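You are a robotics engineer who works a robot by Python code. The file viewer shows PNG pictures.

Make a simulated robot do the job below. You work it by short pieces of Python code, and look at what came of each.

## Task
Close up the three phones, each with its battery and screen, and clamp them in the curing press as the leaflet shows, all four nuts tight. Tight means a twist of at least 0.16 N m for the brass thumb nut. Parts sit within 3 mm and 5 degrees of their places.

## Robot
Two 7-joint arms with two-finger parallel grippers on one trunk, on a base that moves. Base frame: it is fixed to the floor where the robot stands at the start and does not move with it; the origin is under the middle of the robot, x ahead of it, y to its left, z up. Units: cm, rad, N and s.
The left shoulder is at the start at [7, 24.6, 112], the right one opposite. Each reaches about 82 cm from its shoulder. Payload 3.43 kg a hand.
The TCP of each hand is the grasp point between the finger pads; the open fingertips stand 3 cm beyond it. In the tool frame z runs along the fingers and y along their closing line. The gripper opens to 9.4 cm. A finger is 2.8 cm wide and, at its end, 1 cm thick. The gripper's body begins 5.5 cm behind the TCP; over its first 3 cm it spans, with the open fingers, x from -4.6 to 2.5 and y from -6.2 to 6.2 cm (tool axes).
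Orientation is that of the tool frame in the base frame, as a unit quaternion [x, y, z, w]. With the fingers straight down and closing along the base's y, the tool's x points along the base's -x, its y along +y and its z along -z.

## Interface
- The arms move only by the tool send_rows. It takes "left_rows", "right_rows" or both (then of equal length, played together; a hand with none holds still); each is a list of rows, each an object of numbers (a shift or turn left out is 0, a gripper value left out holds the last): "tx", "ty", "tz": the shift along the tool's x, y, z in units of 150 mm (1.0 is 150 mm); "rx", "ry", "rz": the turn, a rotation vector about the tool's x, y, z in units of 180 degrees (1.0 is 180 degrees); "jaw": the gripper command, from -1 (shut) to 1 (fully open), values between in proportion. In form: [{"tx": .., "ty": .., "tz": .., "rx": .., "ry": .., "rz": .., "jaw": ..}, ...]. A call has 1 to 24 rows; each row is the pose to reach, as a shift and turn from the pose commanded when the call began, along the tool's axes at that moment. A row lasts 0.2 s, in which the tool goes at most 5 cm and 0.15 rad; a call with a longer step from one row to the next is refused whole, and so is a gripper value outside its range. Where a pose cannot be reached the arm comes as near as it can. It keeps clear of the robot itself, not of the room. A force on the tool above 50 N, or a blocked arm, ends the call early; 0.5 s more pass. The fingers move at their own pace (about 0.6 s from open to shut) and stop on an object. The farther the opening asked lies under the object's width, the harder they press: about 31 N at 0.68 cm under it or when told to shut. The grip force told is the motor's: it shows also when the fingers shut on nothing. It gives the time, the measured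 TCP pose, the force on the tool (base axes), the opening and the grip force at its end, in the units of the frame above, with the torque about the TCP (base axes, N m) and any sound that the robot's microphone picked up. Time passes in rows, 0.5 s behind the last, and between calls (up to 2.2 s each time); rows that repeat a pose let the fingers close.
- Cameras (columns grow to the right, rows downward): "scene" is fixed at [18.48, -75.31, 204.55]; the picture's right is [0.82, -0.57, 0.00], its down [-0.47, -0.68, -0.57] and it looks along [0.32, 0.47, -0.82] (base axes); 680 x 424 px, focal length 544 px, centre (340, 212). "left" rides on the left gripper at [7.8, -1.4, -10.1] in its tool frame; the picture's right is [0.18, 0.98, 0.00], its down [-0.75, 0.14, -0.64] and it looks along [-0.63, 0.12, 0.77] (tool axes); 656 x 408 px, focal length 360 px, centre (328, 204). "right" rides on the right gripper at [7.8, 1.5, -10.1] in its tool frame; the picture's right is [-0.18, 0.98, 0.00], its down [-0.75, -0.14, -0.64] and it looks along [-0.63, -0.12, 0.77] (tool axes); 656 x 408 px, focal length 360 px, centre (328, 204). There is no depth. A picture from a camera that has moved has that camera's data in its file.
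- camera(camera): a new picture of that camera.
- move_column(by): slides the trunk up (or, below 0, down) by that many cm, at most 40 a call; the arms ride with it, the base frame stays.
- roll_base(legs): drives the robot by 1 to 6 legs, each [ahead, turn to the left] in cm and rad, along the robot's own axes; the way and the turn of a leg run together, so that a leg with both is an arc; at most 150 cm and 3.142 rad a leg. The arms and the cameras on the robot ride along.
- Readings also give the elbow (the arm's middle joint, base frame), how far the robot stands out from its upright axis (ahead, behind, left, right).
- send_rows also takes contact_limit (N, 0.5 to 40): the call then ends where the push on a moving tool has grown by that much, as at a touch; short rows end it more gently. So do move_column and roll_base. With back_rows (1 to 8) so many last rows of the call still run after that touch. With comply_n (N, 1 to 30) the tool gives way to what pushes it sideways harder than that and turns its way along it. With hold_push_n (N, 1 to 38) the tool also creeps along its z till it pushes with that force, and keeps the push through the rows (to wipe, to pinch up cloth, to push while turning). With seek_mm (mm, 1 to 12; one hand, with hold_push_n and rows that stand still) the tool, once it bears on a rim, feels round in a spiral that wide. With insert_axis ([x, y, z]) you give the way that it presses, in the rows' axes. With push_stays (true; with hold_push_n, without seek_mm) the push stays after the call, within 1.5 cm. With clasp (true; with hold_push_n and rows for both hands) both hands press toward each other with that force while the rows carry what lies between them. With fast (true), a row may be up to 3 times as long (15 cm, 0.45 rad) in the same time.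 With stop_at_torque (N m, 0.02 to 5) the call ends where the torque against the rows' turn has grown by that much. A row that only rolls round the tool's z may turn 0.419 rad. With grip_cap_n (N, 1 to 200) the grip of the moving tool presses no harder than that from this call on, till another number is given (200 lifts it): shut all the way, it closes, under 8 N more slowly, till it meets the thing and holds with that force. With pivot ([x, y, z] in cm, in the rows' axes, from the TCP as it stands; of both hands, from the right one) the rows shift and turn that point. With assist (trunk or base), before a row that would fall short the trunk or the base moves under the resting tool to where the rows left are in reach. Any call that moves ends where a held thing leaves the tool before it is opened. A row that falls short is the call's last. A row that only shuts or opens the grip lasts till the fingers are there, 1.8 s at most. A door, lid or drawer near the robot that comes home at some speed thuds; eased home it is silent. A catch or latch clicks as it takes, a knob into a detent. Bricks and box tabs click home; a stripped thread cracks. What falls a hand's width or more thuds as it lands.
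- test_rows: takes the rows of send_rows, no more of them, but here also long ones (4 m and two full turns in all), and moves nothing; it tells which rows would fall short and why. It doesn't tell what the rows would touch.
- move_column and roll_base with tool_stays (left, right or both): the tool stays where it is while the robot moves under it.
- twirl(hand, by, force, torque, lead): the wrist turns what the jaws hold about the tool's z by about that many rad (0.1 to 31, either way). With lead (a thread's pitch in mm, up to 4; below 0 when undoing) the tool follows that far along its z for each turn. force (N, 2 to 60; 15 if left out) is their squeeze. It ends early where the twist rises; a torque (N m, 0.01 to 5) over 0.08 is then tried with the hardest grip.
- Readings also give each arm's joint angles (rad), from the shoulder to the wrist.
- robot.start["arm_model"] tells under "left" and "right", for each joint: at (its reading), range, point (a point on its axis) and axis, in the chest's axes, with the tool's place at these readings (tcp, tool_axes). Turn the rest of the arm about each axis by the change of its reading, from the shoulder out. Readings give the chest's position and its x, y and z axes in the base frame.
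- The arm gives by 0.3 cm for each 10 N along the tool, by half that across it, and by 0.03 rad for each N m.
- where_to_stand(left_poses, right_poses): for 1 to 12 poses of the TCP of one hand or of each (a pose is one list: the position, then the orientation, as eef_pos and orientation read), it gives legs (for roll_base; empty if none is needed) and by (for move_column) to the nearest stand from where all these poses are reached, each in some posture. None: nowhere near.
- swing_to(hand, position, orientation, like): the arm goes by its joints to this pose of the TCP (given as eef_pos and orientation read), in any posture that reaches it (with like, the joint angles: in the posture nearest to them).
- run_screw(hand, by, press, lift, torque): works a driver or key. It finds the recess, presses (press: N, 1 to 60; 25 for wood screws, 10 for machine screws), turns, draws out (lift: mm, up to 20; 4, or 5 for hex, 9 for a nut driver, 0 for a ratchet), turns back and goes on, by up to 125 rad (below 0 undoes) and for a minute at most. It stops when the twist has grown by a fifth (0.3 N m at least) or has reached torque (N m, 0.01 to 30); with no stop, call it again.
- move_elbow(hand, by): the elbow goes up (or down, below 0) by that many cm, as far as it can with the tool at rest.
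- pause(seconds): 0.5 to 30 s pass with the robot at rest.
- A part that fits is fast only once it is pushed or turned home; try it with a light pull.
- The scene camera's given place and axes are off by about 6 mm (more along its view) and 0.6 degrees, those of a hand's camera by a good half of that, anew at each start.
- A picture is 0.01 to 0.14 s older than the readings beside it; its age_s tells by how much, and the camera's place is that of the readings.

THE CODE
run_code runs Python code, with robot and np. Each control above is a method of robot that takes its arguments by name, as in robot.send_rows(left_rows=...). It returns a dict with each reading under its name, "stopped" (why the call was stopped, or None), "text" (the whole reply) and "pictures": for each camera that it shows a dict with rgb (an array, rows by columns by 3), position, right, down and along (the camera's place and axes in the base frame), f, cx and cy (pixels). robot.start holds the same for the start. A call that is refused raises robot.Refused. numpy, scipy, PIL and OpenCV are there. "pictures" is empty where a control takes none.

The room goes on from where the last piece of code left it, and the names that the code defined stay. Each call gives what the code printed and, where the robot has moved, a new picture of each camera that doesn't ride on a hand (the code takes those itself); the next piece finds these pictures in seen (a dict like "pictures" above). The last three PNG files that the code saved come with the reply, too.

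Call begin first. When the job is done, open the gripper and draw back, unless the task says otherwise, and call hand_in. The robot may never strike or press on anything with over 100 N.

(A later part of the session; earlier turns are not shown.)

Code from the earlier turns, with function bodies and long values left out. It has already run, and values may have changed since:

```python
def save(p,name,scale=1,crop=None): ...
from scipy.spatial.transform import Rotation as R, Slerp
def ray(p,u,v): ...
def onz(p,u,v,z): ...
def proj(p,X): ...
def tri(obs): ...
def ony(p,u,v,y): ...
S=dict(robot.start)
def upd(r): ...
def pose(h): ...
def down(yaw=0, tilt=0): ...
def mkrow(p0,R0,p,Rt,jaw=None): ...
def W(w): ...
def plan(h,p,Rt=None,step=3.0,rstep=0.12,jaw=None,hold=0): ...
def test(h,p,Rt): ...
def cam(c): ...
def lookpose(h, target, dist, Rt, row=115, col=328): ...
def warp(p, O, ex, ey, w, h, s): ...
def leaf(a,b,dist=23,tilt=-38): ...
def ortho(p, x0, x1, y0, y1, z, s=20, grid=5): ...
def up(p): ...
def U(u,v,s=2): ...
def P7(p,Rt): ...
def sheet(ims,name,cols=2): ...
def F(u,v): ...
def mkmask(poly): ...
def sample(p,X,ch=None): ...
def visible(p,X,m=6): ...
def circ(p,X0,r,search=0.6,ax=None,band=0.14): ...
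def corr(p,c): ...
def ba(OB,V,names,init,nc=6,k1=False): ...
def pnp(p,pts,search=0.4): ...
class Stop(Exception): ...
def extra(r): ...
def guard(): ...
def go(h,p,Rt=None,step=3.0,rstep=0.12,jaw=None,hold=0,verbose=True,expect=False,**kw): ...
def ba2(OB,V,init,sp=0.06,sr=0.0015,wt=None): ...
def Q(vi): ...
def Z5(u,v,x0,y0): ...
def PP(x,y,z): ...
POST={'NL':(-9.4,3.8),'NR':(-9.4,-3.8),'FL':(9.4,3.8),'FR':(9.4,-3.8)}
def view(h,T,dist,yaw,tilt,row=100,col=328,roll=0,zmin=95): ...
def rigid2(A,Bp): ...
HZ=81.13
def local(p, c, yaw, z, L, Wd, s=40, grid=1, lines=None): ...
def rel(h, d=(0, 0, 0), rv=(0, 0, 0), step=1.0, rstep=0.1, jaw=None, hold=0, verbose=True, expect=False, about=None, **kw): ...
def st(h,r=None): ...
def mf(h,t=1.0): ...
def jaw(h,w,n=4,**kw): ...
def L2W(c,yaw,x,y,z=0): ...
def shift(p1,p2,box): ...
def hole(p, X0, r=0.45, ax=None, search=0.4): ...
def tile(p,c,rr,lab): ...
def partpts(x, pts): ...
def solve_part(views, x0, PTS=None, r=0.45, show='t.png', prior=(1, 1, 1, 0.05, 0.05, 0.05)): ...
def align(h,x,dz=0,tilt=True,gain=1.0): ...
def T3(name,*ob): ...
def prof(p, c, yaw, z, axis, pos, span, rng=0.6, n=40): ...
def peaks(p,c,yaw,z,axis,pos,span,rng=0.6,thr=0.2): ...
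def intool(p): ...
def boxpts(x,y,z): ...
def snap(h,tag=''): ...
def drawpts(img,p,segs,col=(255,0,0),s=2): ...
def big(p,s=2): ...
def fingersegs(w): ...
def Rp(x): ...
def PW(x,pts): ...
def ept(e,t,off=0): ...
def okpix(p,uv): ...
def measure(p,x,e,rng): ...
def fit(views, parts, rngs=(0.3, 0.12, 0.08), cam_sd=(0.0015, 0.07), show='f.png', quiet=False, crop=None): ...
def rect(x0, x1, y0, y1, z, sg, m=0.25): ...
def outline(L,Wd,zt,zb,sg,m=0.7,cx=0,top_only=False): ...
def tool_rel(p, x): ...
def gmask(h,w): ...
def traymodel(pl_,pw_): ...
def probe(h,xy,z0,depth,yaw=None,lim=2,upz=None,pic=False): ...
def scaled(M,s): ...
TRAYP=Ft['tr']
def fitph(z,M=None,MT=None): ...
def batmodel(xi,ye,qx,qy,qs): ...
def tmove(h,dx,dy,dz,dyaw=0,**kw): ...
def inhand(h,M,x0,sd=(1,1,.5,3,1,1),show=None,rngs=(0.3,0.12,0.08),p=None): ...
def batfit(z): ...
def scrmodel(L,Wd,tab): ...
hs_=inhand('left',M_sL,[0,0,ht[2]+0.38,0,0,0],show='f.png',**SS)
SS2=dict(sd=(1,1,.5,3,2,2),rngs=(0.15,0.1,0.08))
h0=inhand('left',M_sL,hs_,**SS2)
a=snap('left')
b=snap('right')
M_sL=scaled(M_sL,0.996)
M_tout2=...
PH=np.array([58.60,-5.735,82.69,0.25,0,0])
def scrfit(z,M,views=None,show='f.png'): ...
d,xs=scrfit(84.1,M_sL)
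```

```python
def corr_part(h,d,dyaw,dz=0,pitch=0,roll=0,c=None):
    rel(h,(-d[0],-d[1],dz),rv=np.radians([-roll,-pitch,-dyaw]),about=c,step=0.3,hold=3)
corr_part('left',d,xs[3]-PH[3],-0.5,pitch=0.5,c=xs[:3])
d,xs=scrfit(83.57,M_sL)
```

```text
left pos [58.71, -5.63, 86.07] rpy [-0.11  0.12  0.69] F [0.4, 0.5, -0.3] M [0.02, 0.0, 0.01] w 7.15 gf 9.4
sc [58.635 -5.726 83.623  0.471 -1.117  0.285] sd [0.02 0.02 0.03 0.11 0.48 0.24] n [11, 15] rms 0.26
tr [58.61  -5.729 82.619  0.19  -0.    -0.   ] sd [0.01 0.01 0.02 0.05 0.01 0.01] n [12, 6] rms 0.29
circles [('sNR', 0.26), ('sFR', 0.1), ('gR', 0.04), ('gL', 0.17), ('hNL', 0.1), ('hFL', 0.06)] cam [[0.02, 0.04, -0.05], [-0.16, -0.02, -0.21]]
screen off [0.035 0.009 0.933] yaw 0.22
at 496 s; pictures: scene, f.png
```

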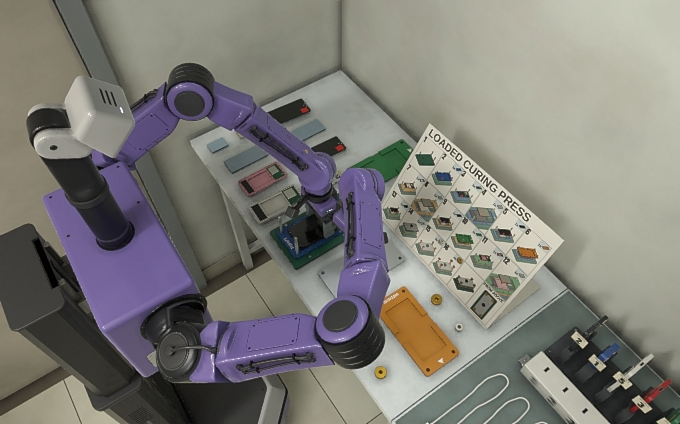

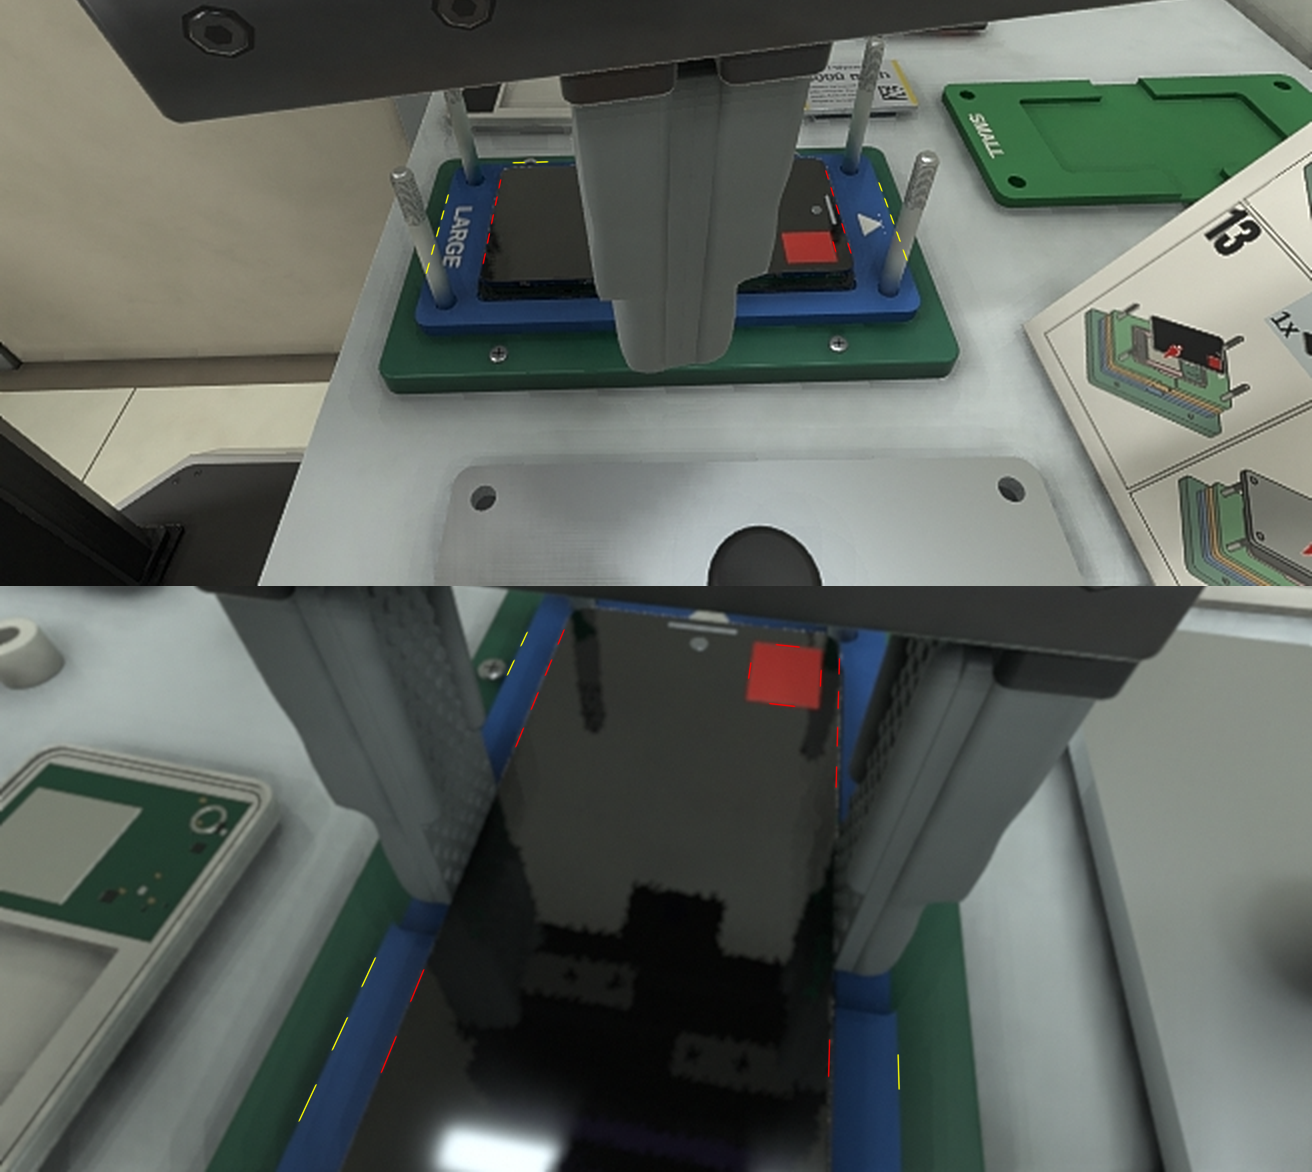

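```python
corr_part('left',[0.03,0.0],0.15,0,c=xs[:3])
r=rel('left',(0,0,-0.5),step=0.04,contact_limit=2.5,expect=True); print(mf('left',0.5))
d,xs=scrfit(83.3,M_sL)
```

```text
left pos [58.66, -5.58, 86.03] rpy [-0.11  0.    0.69] F [0.3, -0.2, 0.0] M [0.0, 0.0, 0.01] w 7.15 gf 8.5
['stopped in row 13 (left hand): the force on the tool changed by as much as was asked; the commanded pose now l']
left pos [58.68, -5.63, 85.67] rpy [0.   0.11 0.69] F [-0.2, 0.4, 0.2] M [0.03, -0.01, -0.01] w 7.15 gf 9.3
[-0.4   0.08  0.77]
sc [58.568 -5.783 83.441  1.186  0.038  1.634] sd [0.02 0.02 0.03 0.12 0.47 0.27] n [9, 13] rms 0.48
tr [58.609 -5.731 82.619  0.198 -0.    -0.   ] sd [0.01 0.01 0.02 0.05 0.01 0.01] n [12, 7] rms 0.22
circles [('sNR', 0.22), ('sFR', 0.09), ('gR', 0.04), ('gL', 0.16), ('hNL', 0.03), ('hFL', 0.04), ('sFL', 0.01)] cam [[0.02, 0.04, -0.06], [-0.1, 0.09, -0.07]]
screen off [-0.033 -0.048  0.751] yaw 0.94
at 501 s; pictures: scene, f.png
```

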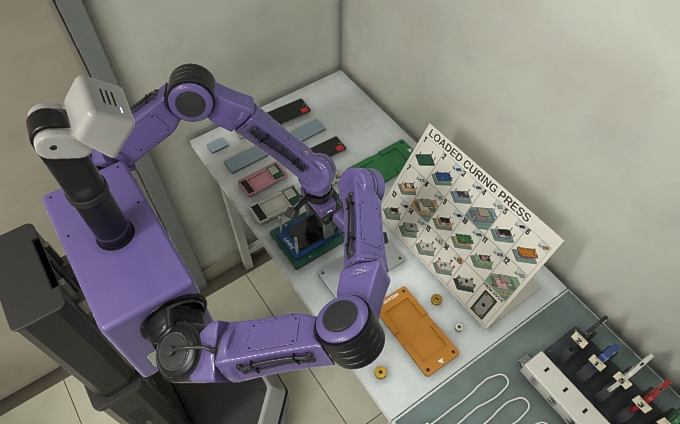

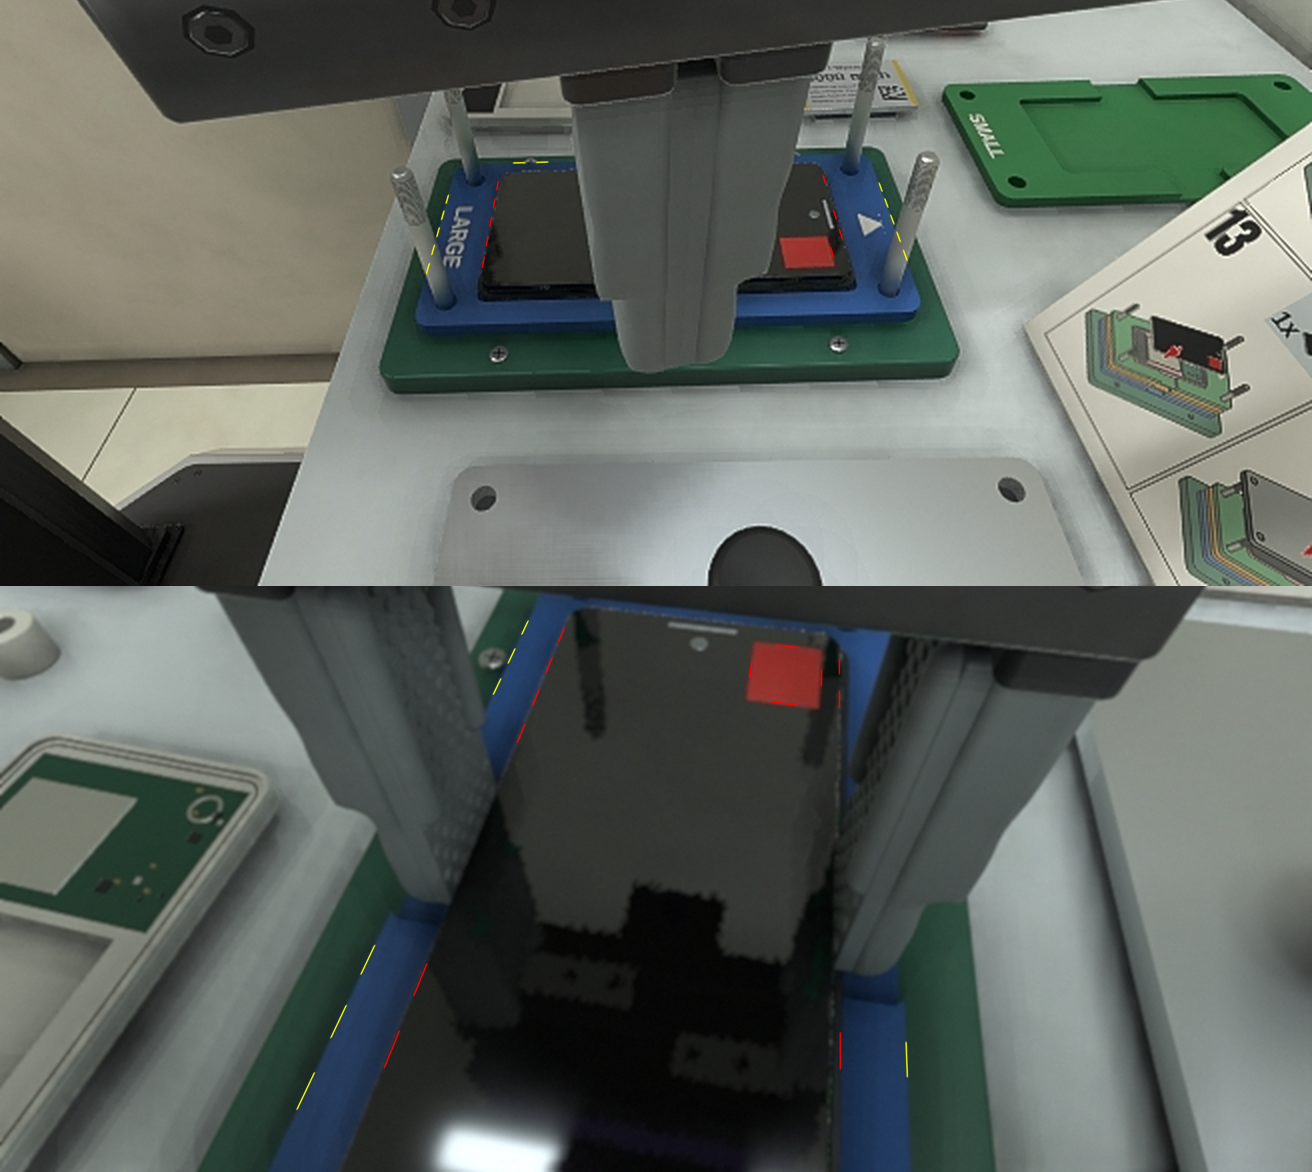

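```python
def held(q,hp):
    # world pose of a part with in-hand pose hp, given refined picture q
    t=intool(q); Mt=np.array([t['right'],t['down'],t['along']]).T; Mw=np.array([q['right'],q['down'],q['along']]).T
    Rt=R.from_matrix(Mw@Mt.T); tcp=q['position']-Rt.apply(t['position']); Rl=Rt*down(0).inv()
    Rw=Rl*Rp(hp); e=Rw.as_euler('xyz',degrees=True)
    return np.array([*(tcp+Rl.apply(hp[:3])),e[2],e[0],e[1]])
hS=np.array([-0.06,0.05,-2.39,-0.25,0,0.1])
hS=inhand('left',M_sL,hS,p=a,sd=(1,1,.5,3,.15,.2),rngs=(0.15,0.1,0.08))
def scrfit2(z,M,hS):
    a=snap('left'); b=snap('right')
    F_=fit([(b,['sNR','sFR','gR','gL','hNL','hFL'],['sc','tr']),(a,['sFL'],['sc','tr'])],{'sc':(M[-4:],[PH[0],PH[1],z,PH[3],0,0],[1,1,.4,.3,.2,.2]),'tr':(M_tout2,TRAYP,[.01,.01,.02,.05,.01,.01])},rngs=(0.3,0.12,0.08),quiet=True)
    x=held(fit.last[2][1],hS); print('by tab',F_['sc'][:3]-PH[:3],'by hand',x[:3]-PH[:3],'yaw',round(x[3]-PH[3],2),'tilt',x[4:]); return x
xs=scrfit2(83.3,M_sL,hS)
```

```text
in hand [ 0.022  0.049 -2.443 -0.208 -0.008  0.168] n 15 rms 0.11
by tab [-0.05   0.067  0.607] by hand [0.043 0.041 0.536] yaw 0.19 tilt [-0.048  0.18 ]
at 501 s; pictures: f.png
```

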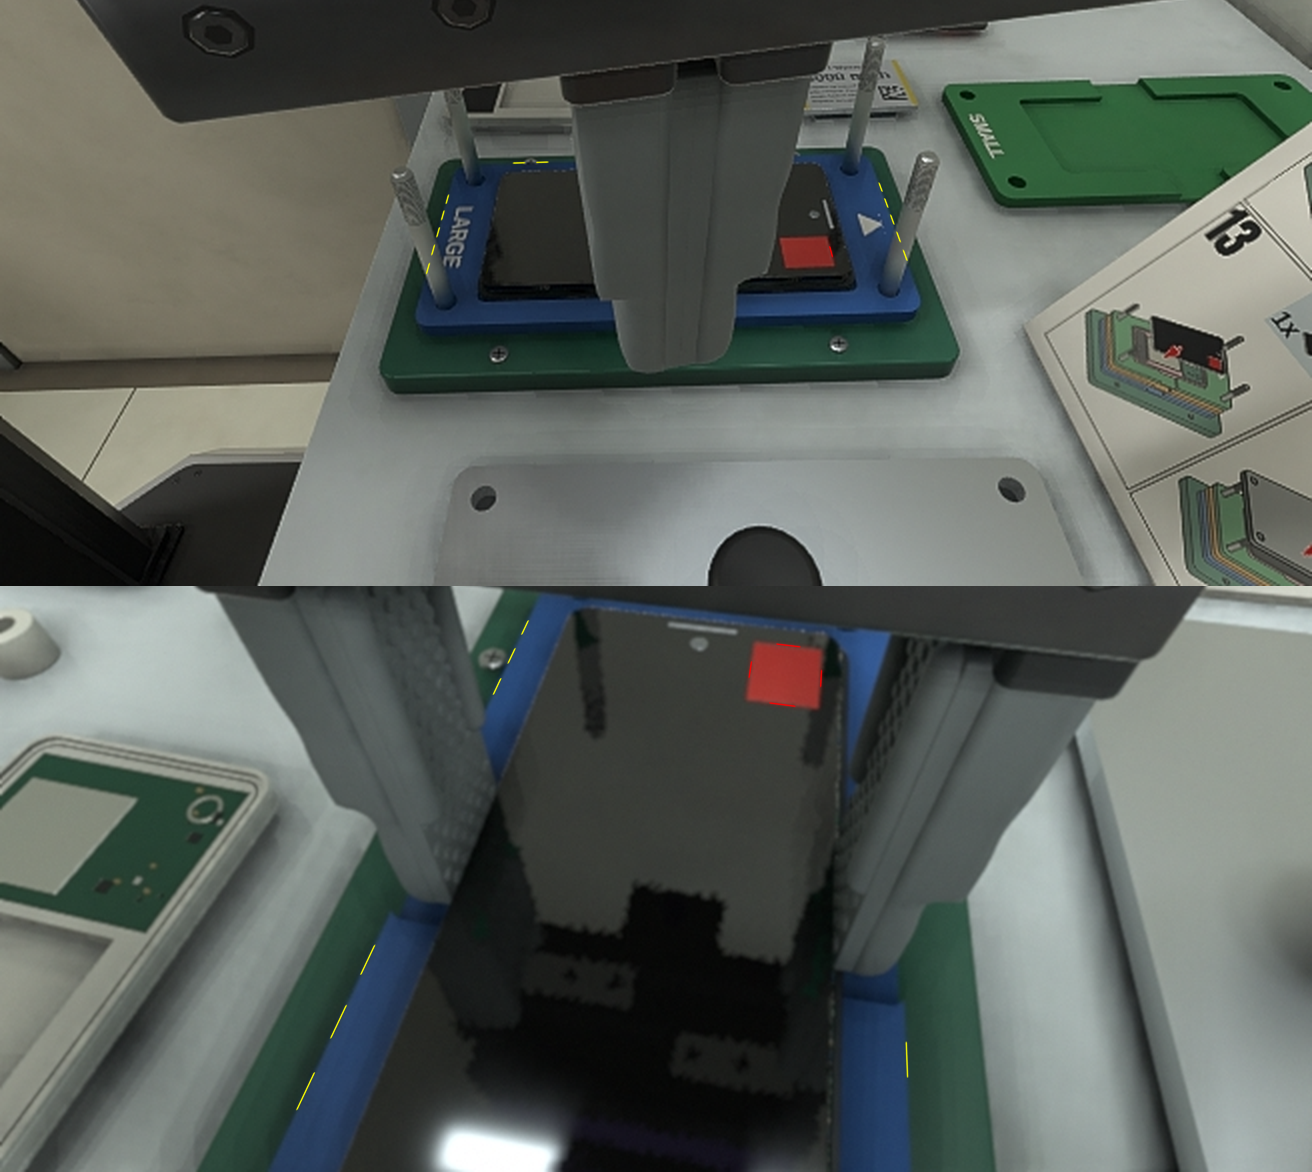

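```python
rel('left',(0.01,-0.04,0.04),hold=2)
xs=scrfit2(83.3,M_sL,hS)
jaw('left',7.9,grip_cap_n=200)
rel('left',(0,0,4),step=1.0,hold=1)
a=snap('left'); b=snap('right')
F_=fit([(b,['sNR','sFR','gR','gL','hNL','hFL'],['sc','tr']),(a,['sFL'],['sc','tr'])],{'sc':(M_sL[-4:],[PH[0],PH[1],82.95,PH[3],0,0],[1,1,.4,.3,.2,.2]),'tr':(M_tout2,TRAYP,[.01,.01,.02,.05,.01,.01])},rngs=(0.3,0.12,0.08),show=None)
save(up(a),'a.png',3,(180,110,480,408)); save(up(b),'b.png',4,(200,170,480,300))
```

```text
left pos [58.71, -5.78, 85.75] rpy [0.   0.11 0.69] F [-0.8, -0.2, -0.6] M [0.01, 0.0, -0.01] w 7.15 gf 8.7
by tab [-0.044 -0.073  0.829] by hand [ 0.245 -0.107  0.589] yaw 0.17 tilt [-0.023  0.236]
left pos [58.71, -5.8, 85.71] rpy [ 0.34 -0.23  0.69] F [0.0, -1.1, 0.0] M [0.03, 0.01, -0.02] w 7.86 gf 0.0
left pos [58.57, -5.81, 89.77] rpy [ 0.34 -0.23  0.69] F [0.3, 0.4, 0.6] M [0.0, -0.01, -0.01] w 7.86 gf 0.0
sc [58.619 -5.784 82.923  0.25  -0.     0.007] sd [0.06 0.04 0.1  0.3  0.2  0.2 ] n [1, 4] rms 0.09
tr [58.611 -5.727 82.639  0.187 -0.    -0.001] sd [0.01 0.01 0.02 0.05 0.01 0.01] n [11, 14] rms 0.2
circles [('sNR', 0.18), ('sFR', 0.13), ('gR', 0.07), ('gL', 0.12), ('hNL', 0.02), ('hFL', 0.01), ('sFL', 0.59)] cam [[0.02, 0.04, -0.07], [-0.14, -0.08, 0.01]]
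at 504 s; pictures: scene, f.png, a.png, b.png
```

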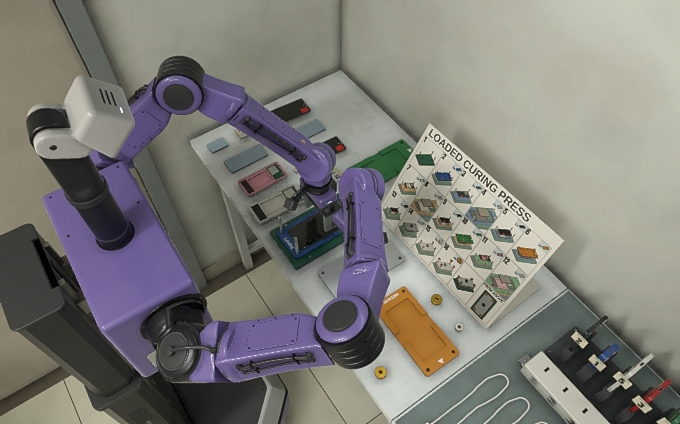

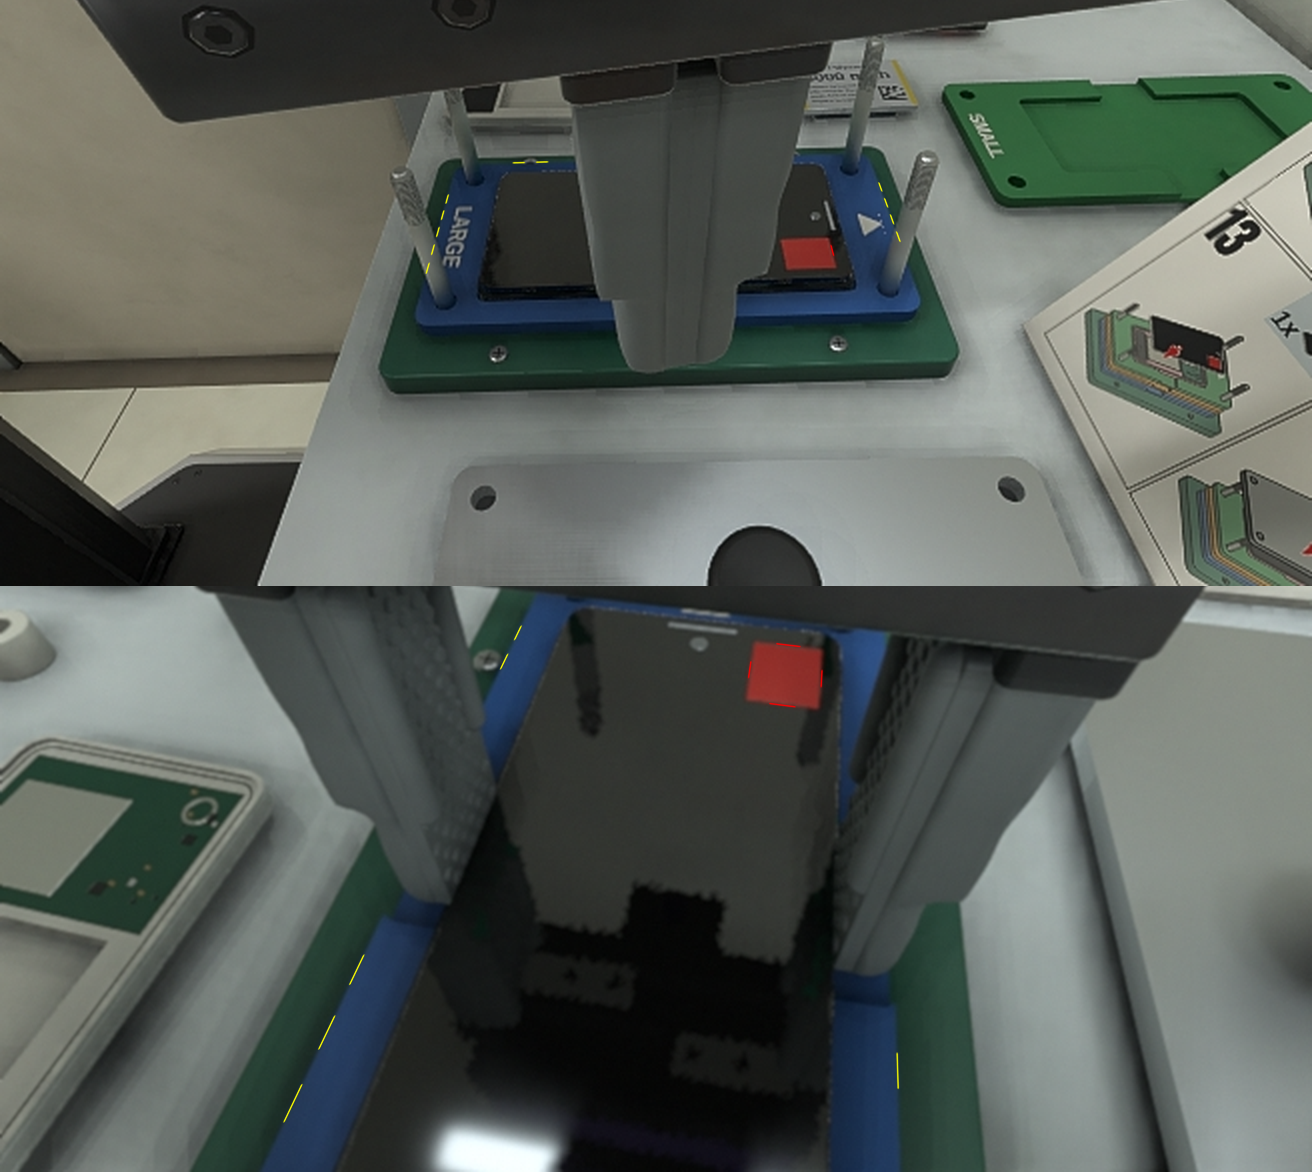

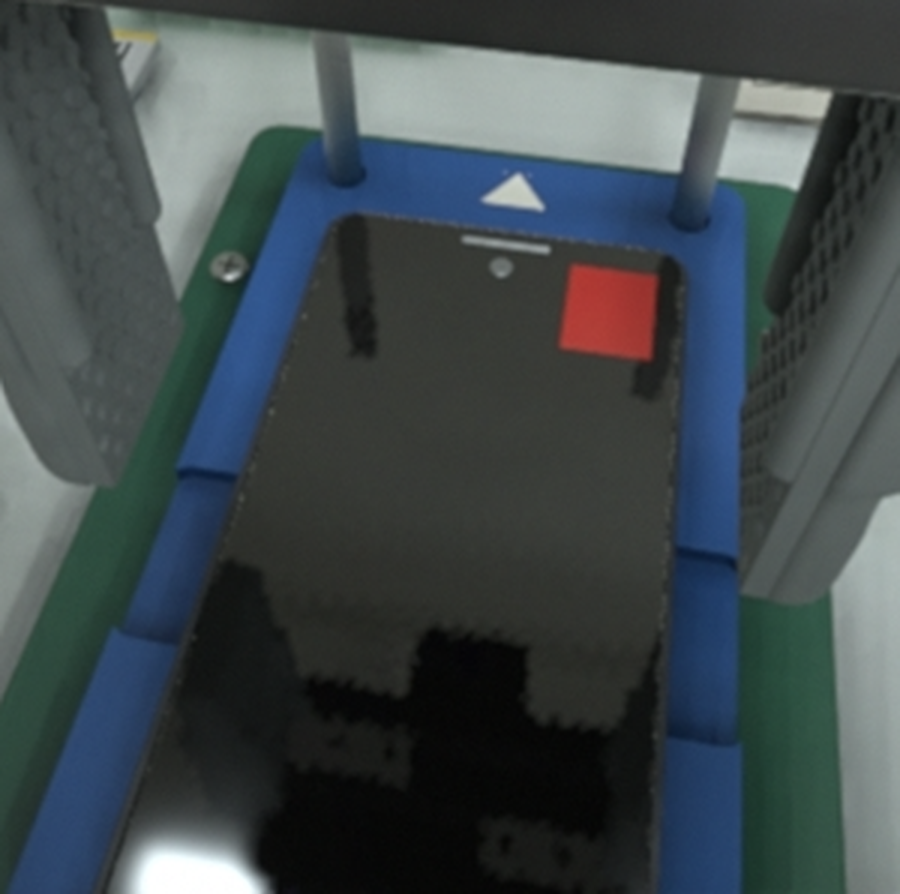

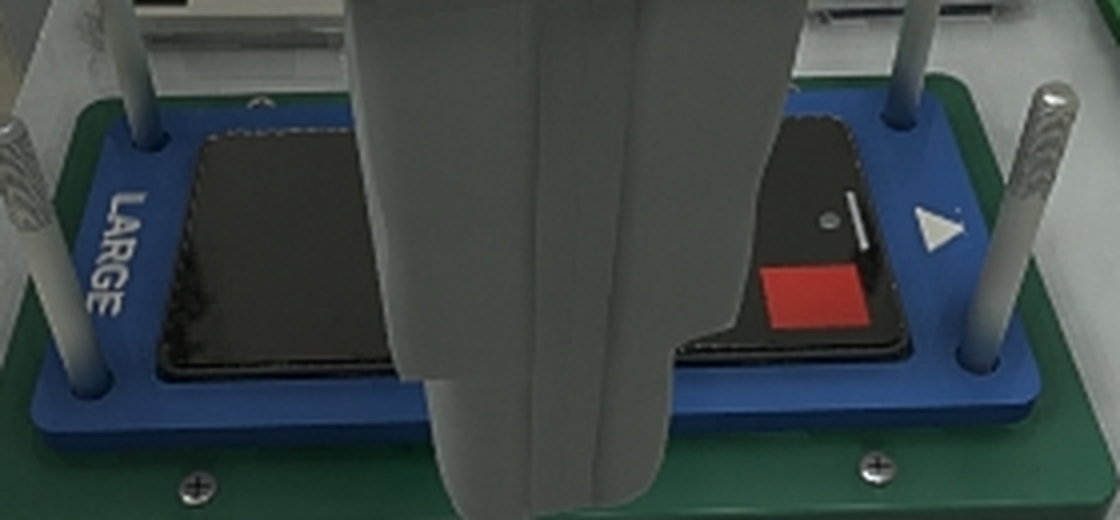

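```python
jaw('left',0.6)
def press_at(xl,ztop,F=8,yl=0,h='left'):
    P=PW(PH,[xl,yl,0]); go(h,[P[0],P[1],ztop+3.7],down(0),hold=2,step=1.5,verbose=False)
    r=rel(h,(0,0,-1.2),step=0.06,contact_limit=3,expect=True,verbose=False); z0=pose(h)[0][2]
    r=upd(robot.send_rows(**{h+'_rows':[dict(tz=0)]*6},hold_push_n=F)); print(xl,'touch z',z0,'pressed z',pose(h)[0][2],S.get(h+'_mean force'),[l for l in extra(r) if not l.startswith('stops so')])
    rel(h,(0,0,0.9),step=0.5,verbose=False)
for xl in(0,4.5,-4.5): press_at(xl,82.95)
rel('left',(0,0,9),step=2,verbose=False)
go('left',[54,14,98],down(0),jaw=1,verbose=False)
go('right',[58.5,-20,98],down(100,-20),jaw=1,verbose=False)
go('right',[58.5,-14.5,90.5],down(100,-36),step=1.5,hold=3)
b=snap('right'); save(up(b),'b.png',3,(130,170,560,380))
```

```text
left pos [58.57, -5.77, 89.74] rpy [0.   0.11 0.69] F [0.0, 1.0, -0.3] M [0.0, -0.02, -0.02] w 0.63 gf 0.1
['stopped in row 18 (left hand): the force on the tool changed by as much as was asked; the commanded pose now l']
0 touch z 85.81 pressed z 85.79 [0.95, -0.16, 6.59] []
['stopped in row 19 (left hand): the force on the tool changed by as much as was asked; the commanded pose now l']
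4.5 touch z 85.89 pressed z 85.87 [-0.41, 0.7, 6.88] []
['stopped in row 15 (left hand): the force on the tool changed by as much as was asked; the commanded pose now l']
-4.5 touch z 85.94 pressed z 85.92 [-0.29, 0.75, 6.89] []
right pos [58.43, -14.42, 90.45] rpy [  0.27 -36.17  99.9 ] F [-0.6, -0.7, -0.4] M [-0.04, 0.01, 0.04] w 9.33 gf 0.0
at 534 s; pictures: scene, b.png
```

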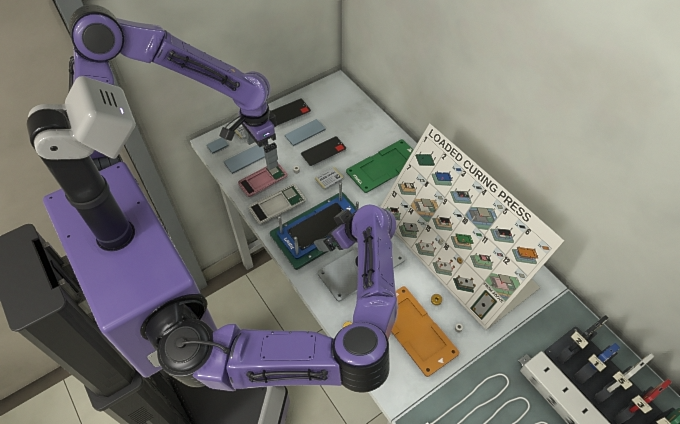

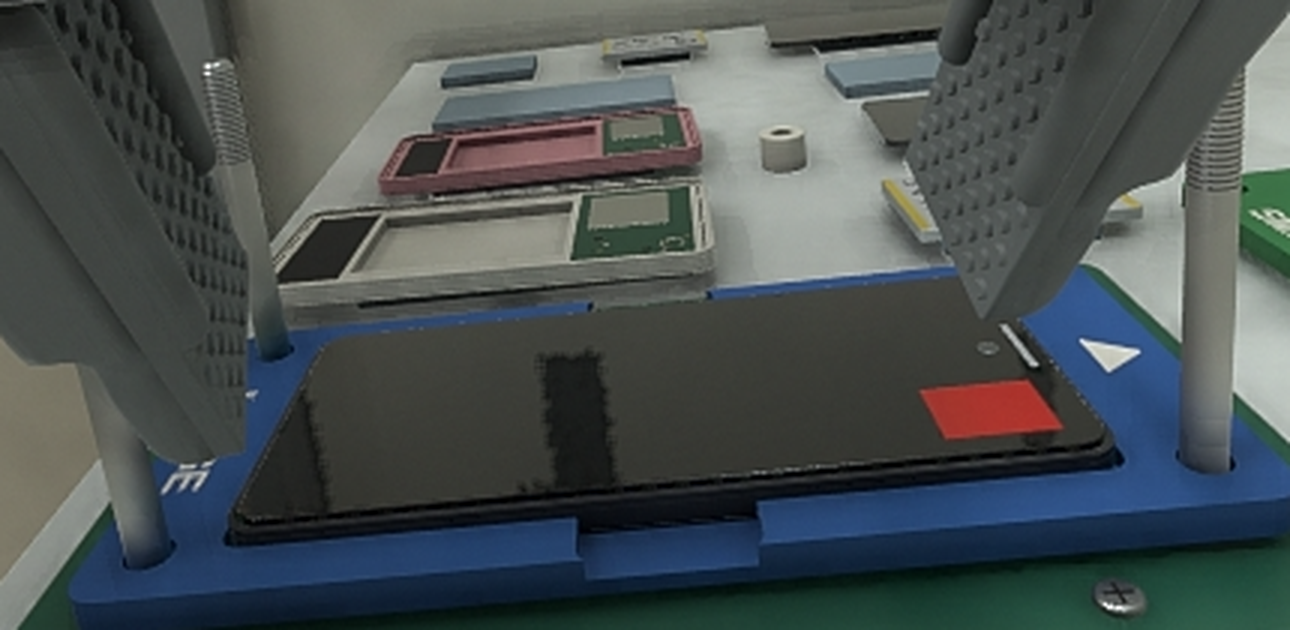

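```python
go('right',[58.5,-20,99],down(100,-15),step=2,verbose=False)
go('right',[57,-35,99],down(30,0),verbose=False)
a=view('right',[61.7,-42.4,81.1],33,0,5,row=70)
hs={'NL':(65.5,-33.0),'NR':(57.9,-33.0),'FL':(65.4,-51.8),'FR':(57.8,-51.8)}
cs={k:hole(a,[*v,HZ],0.45,search=0.6) for k,v in hs.items() if okpix(a,proj(a,np.array([[*v,HZ]])))}
for k in cs: print(k,cs[k])
t,yw,e,sc=rigid2([POST[k] for k in cs],[cs[k][0][:2] for k in cs]); print(t,yw,e,sc)
OT=(t,yw)
save(up(a),'a.png',2); save(local(a,t,yw,HZ,26,13,50),'b.png')
for ax,pos,span in [('x',-7.5,(-2,2)),('x',7.5,(-2,2)),('y',3.5,(2,6)),('y',-3.5,(2,6)),('x',-10.6,(-2,2))]: print(ax,pos,peaks(a,t,yw,HZ,ax,pos,span,0.5,1))
```

```text
FL (array([ 65.478, -51.797,  81.13 ]), np.float64(0.43752189659469004), 0.018214018867172985)
FR (array([ 57.871, -51.755,  81.13 ]), np.float64(0.44169906823838834), 0.012698510593124459)
[ 61.727 -42.376] -90.32158258415888 [[-0.004  0.   ]
 [ 0.004 -0.   ]] 1.0009395146094373
x -7.5 [(-7.58, 1.1), (-7.47, -10.4), (-7.37, 5.6), (-7.05, 1.5)]
x 7.5 [(7.31, -7.3), (7.44, 12.9), (7.57, -1.6)]
y 3.5 [(3.41, -8.0), (3.54, 10.9), (3.68, -1.3)]
y -3.5 [(-3.66, 1.3), (-3.55, -10.3), (-3.45, 2.4), (-3.14, 2.1)]
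x -10.6 [(-11.07, -1.6), (-10.93, -1.5), (-10.61, -6.7), (-10.12, -1.2)]
at 541 s; pictures: scene, a.png, b.png
```

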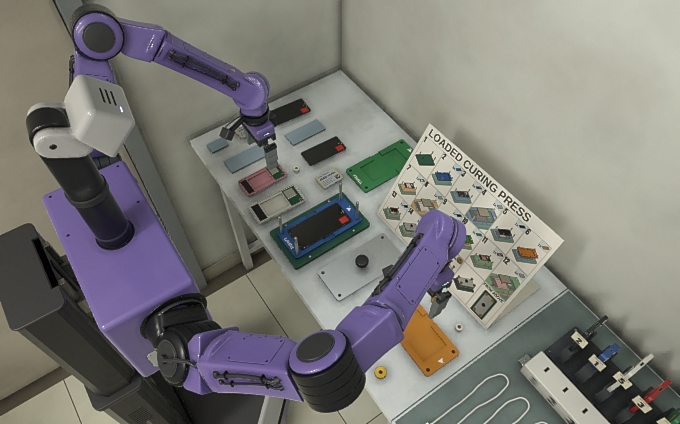

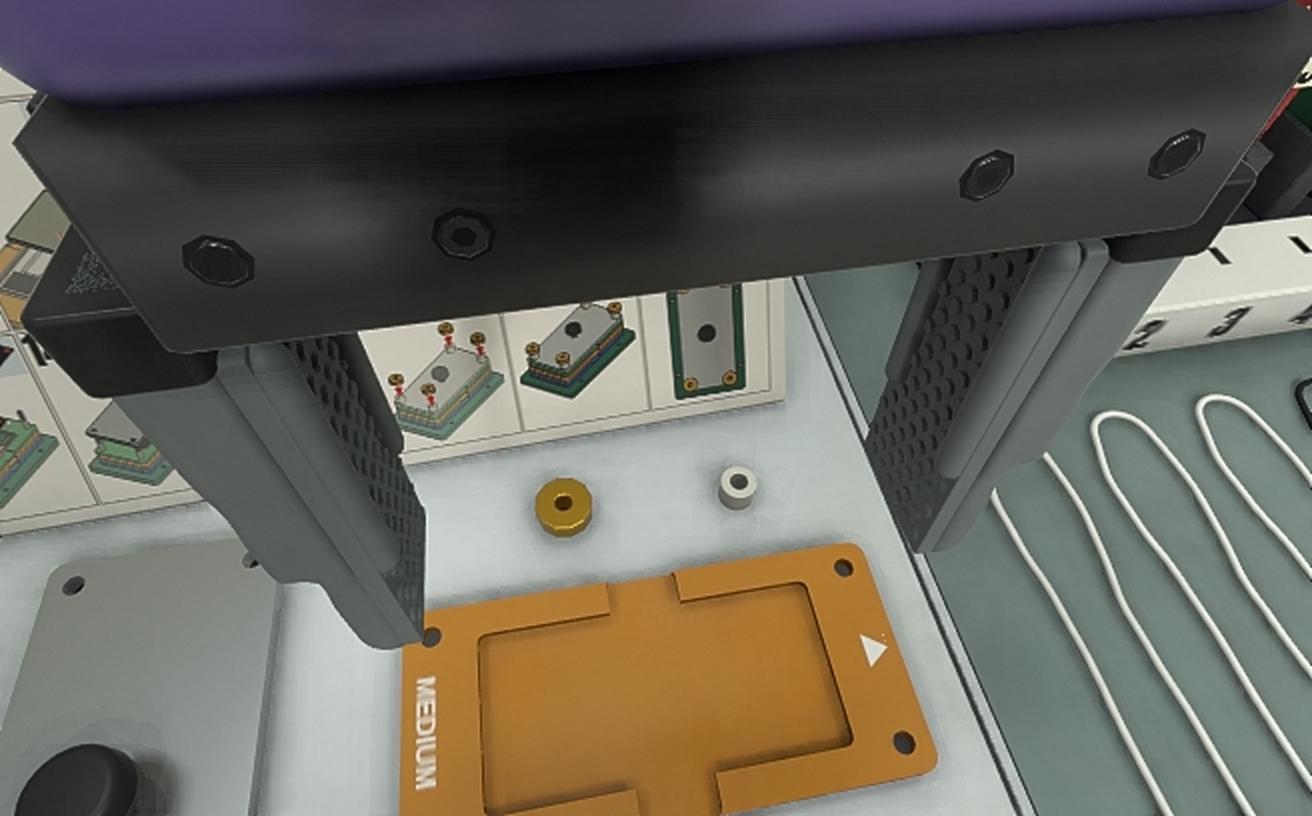

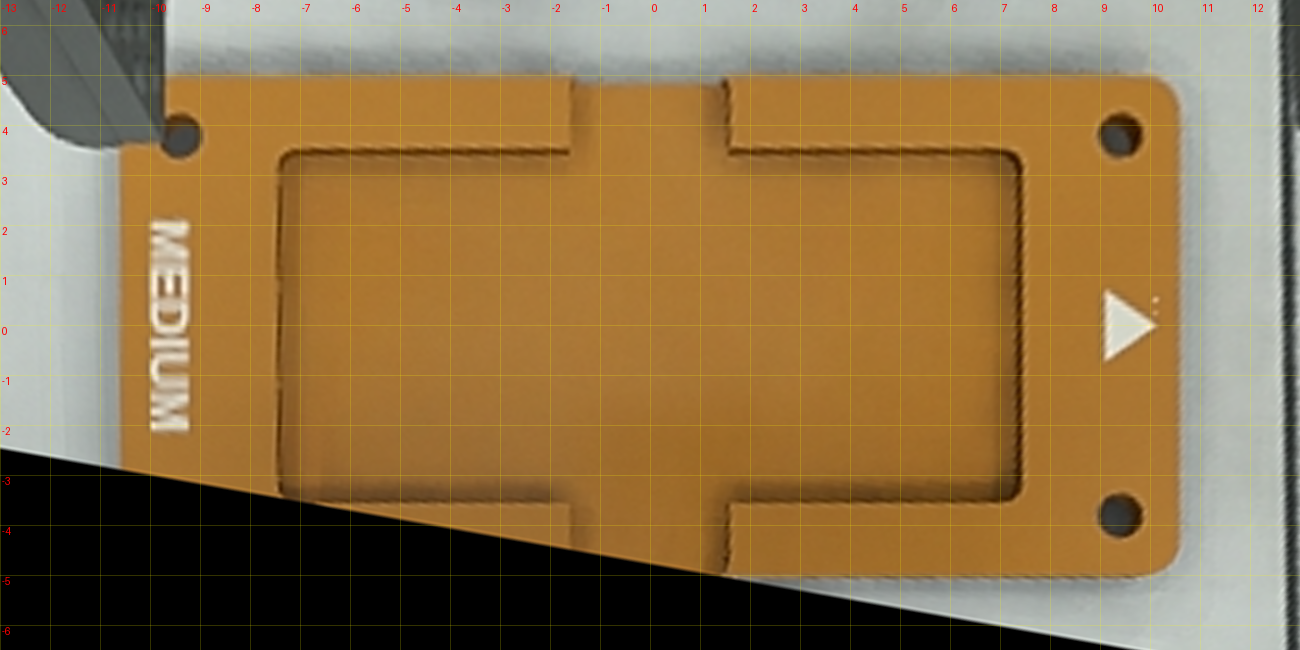

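```python
G=L2W(*OT,-9.03,0); print(G)
go('right',[G[0],G[1],92],down(OT[1]+90),jaw=W(4.6),hold=1,verbose=False)
go('right',[G[0],G[1],85.2],down(OT[1]+90),hold=3,step=1.5)
rel('right',(0,0,-0.9),step=0.45,verbose=False)
rel('right',(0,0,-1.0),step=0.06,contact_limit=2.5,expect=True); print(mf('right'))
a=snap('right'); save(up(a),'a.png',2)
```

```text
[ 61.778 -33.346   0.   ]
right pos [61.73, -33.45, 85.03] rpy [-0.11 -0.23 -0.34] F [-0.7, -0.1, 0.8] M [-0.02, 0.0, 0.01] w 4.56 gf 0.0
['stopped in row 15 (right hand): the force on the tool changed by as much as was asked; the commanded pose now ']
right pos [61.73, -33.5, 83.6] rpy [-0.11 -0.23 -0.23] F [-0.4, -0.1, 0.7] M [0.02, -0.01, -0.01] w 4.56 gf 0.0
[-0.22  0.    0.65]
at 549 s; pictures: scene, a.png
```

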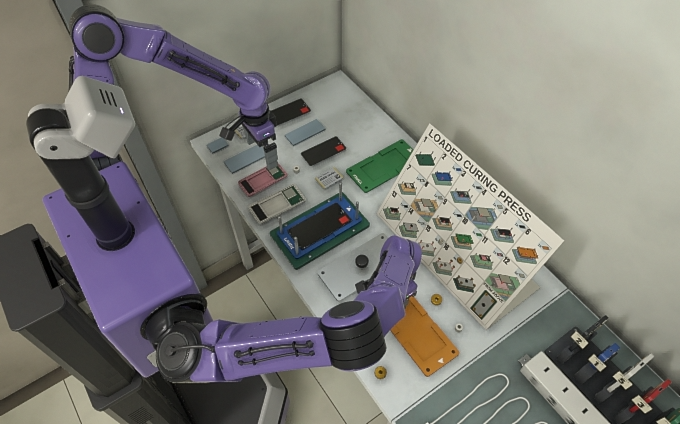

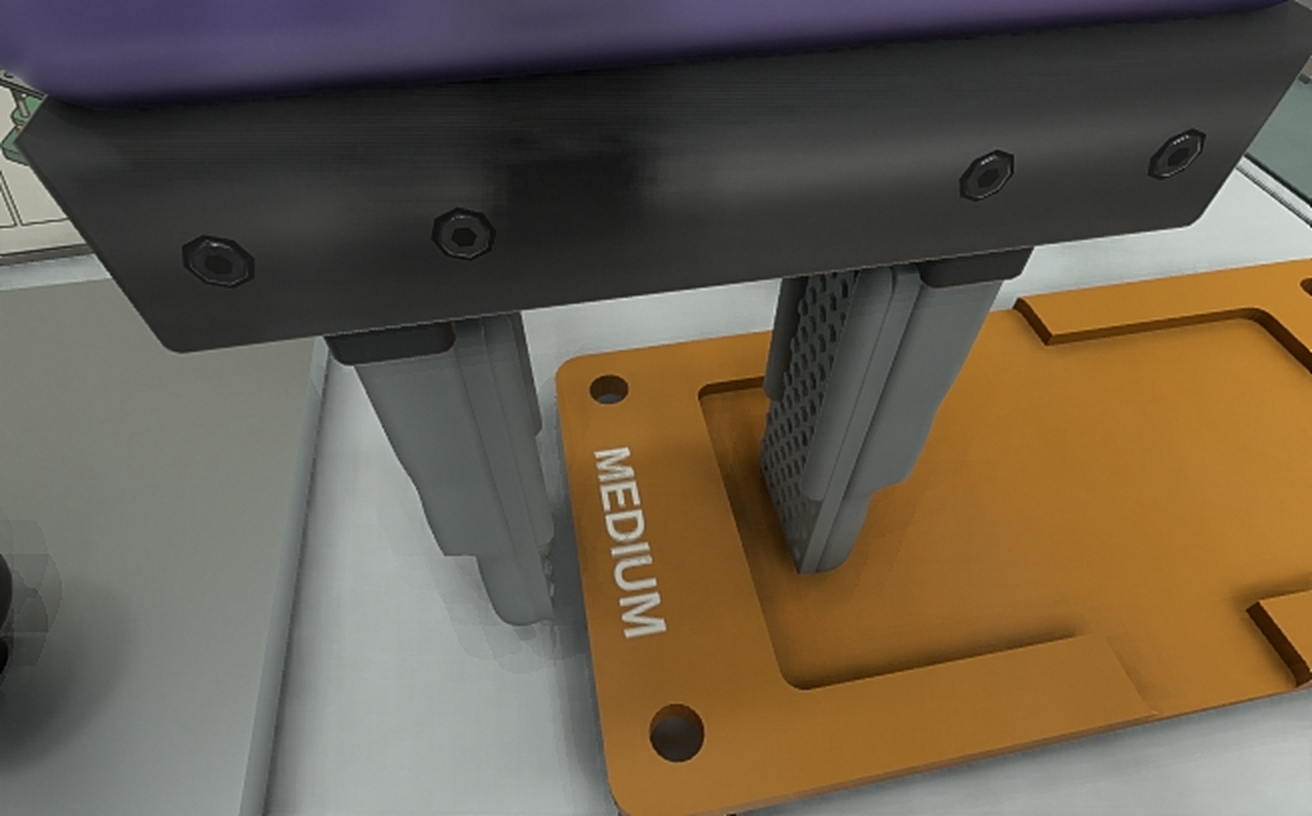

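```python
rel('right',(0,0.1,0.02),hold=1,verbose=False)
jaw('right',3.45); jaw('right',0,n=5)
a=snap('right')
rel('right',(0,0,1.2),step=0.25,hold=2); print(mf('right',1),S['right_moment'])
b=snap('right')
rel('right',(0.6,0,0),step=0.3,verbose=False);rel('right',(-0.6,0,0),step=0.3,verbose=False); mf('right',4)
c=snap('right')
for bx in((500,140,560,180),(290,215,340,325)): print(shift(a,b,bx),shift(b,c,bx))
sheet([up(a),up(c)],'a.png')
```

```text
right pos [61.75, -33.48, 83.61] rpy [ 0.11  0.23 -0.34] F [0.3, -0.1, -0.2] M [-0.02, 0.01, -0.05] w 3.48 gf 0.9
right pos [61.75, -33.46, 83.62] rpy [ 0.46  0.12 -0.34] F [-1.2, 0.4, 0.6] M [0.1, 0.01, 0.02] w 3.05 gf 31.0
right pos [61.82, -33.59, 84.77] rpy [ 0.46  0.23 -0.34] F [0.4, -0.4, -0.2] M [0.13, -0.01, 0.01] w 3.05 gf 31.7
[-0.12  0.2  -1.71] [0.15, -0.04, 0.02]
[-0.021  0.021] [-0.045  0.036]
[0.012 0.001] [0.01  0.002]
at 560 s; pictures: scene, a.png
```

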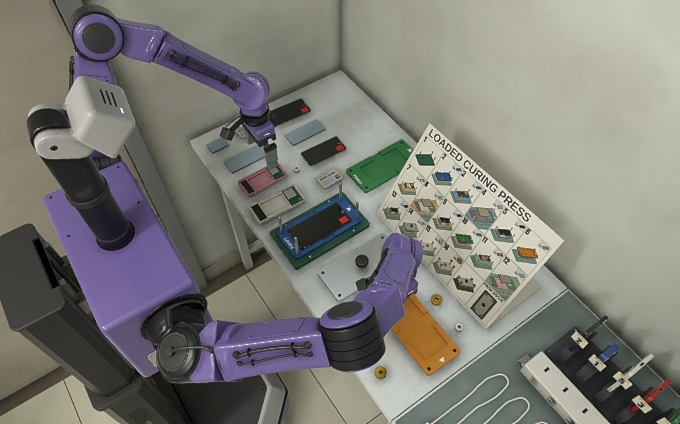

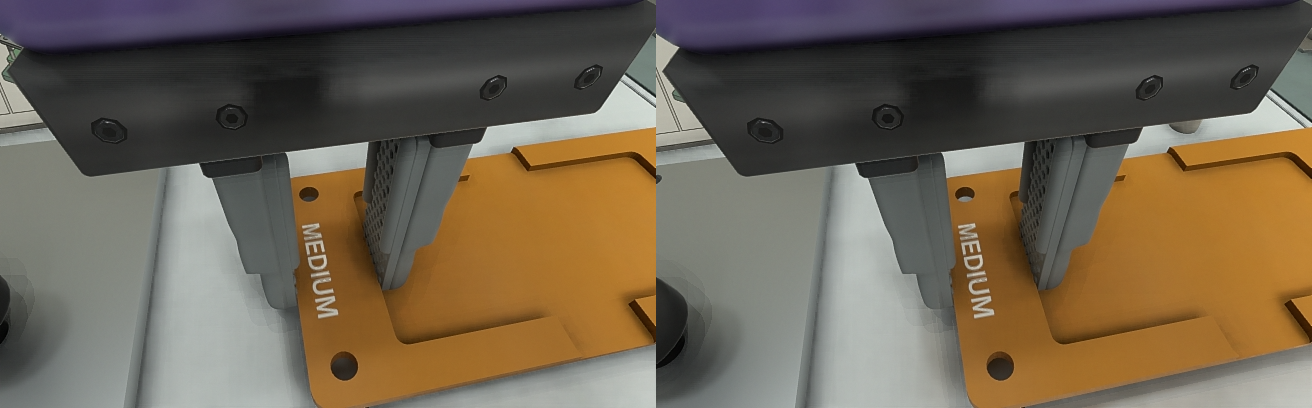

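```python
rel('right',(0,0,5),step=0.8,verbose=False)
go('right',[54,-27,97.5],down(-0.3),step=1.3,verbose=False)
go('right',[49.5,-16,97.5],down(90.3),step=1.3,rstep=0.08,verbose=False)
T=PP(-9.03,0,0)
go('right',[T[0],T[1],96.5],down(90.3),step=1.3,hold=2)
rel('right',(0,0,-2.2),step=0.5,hold=2,contact_limit=3)
go('left',[57,12,105],down(-50,-3),jaw=-1,verbose=False)
go('left',[59,5,105.5],down(-100,-6),step=2,hold=3); print(S['left_elbow'])
a=snap('left'); b=snap('right'); save(up(a),'a.png',2); save(up(b),'b.png',2)
```

```text
right pos [49.23, -5.53, 96.47] rpy [ 0.    0.32 90.32] F [-0.6, 0.5, -1.0] M [-0.01, 0.13, -0.01] w 3.05 gf 30.8
right pos [49.4, -5.59, 94.16] rpy [ 0.08  0.4  90.32] F [-0.1, 0.6, -1.7] M [0.02, 0.14, 0.01] w 3.05 gf 31.2
left pos [58.98, 4.95, 105.44] rpy [  0.33  -5.67 -99.85] F [0.2, -1.9, -0.6] M [-0.01, 0.0, -0.05] w 0.0 gf 23.1
[34.81, 28.85, 131.73]
at 580 s; pictures: scene, a.png, b.png
```

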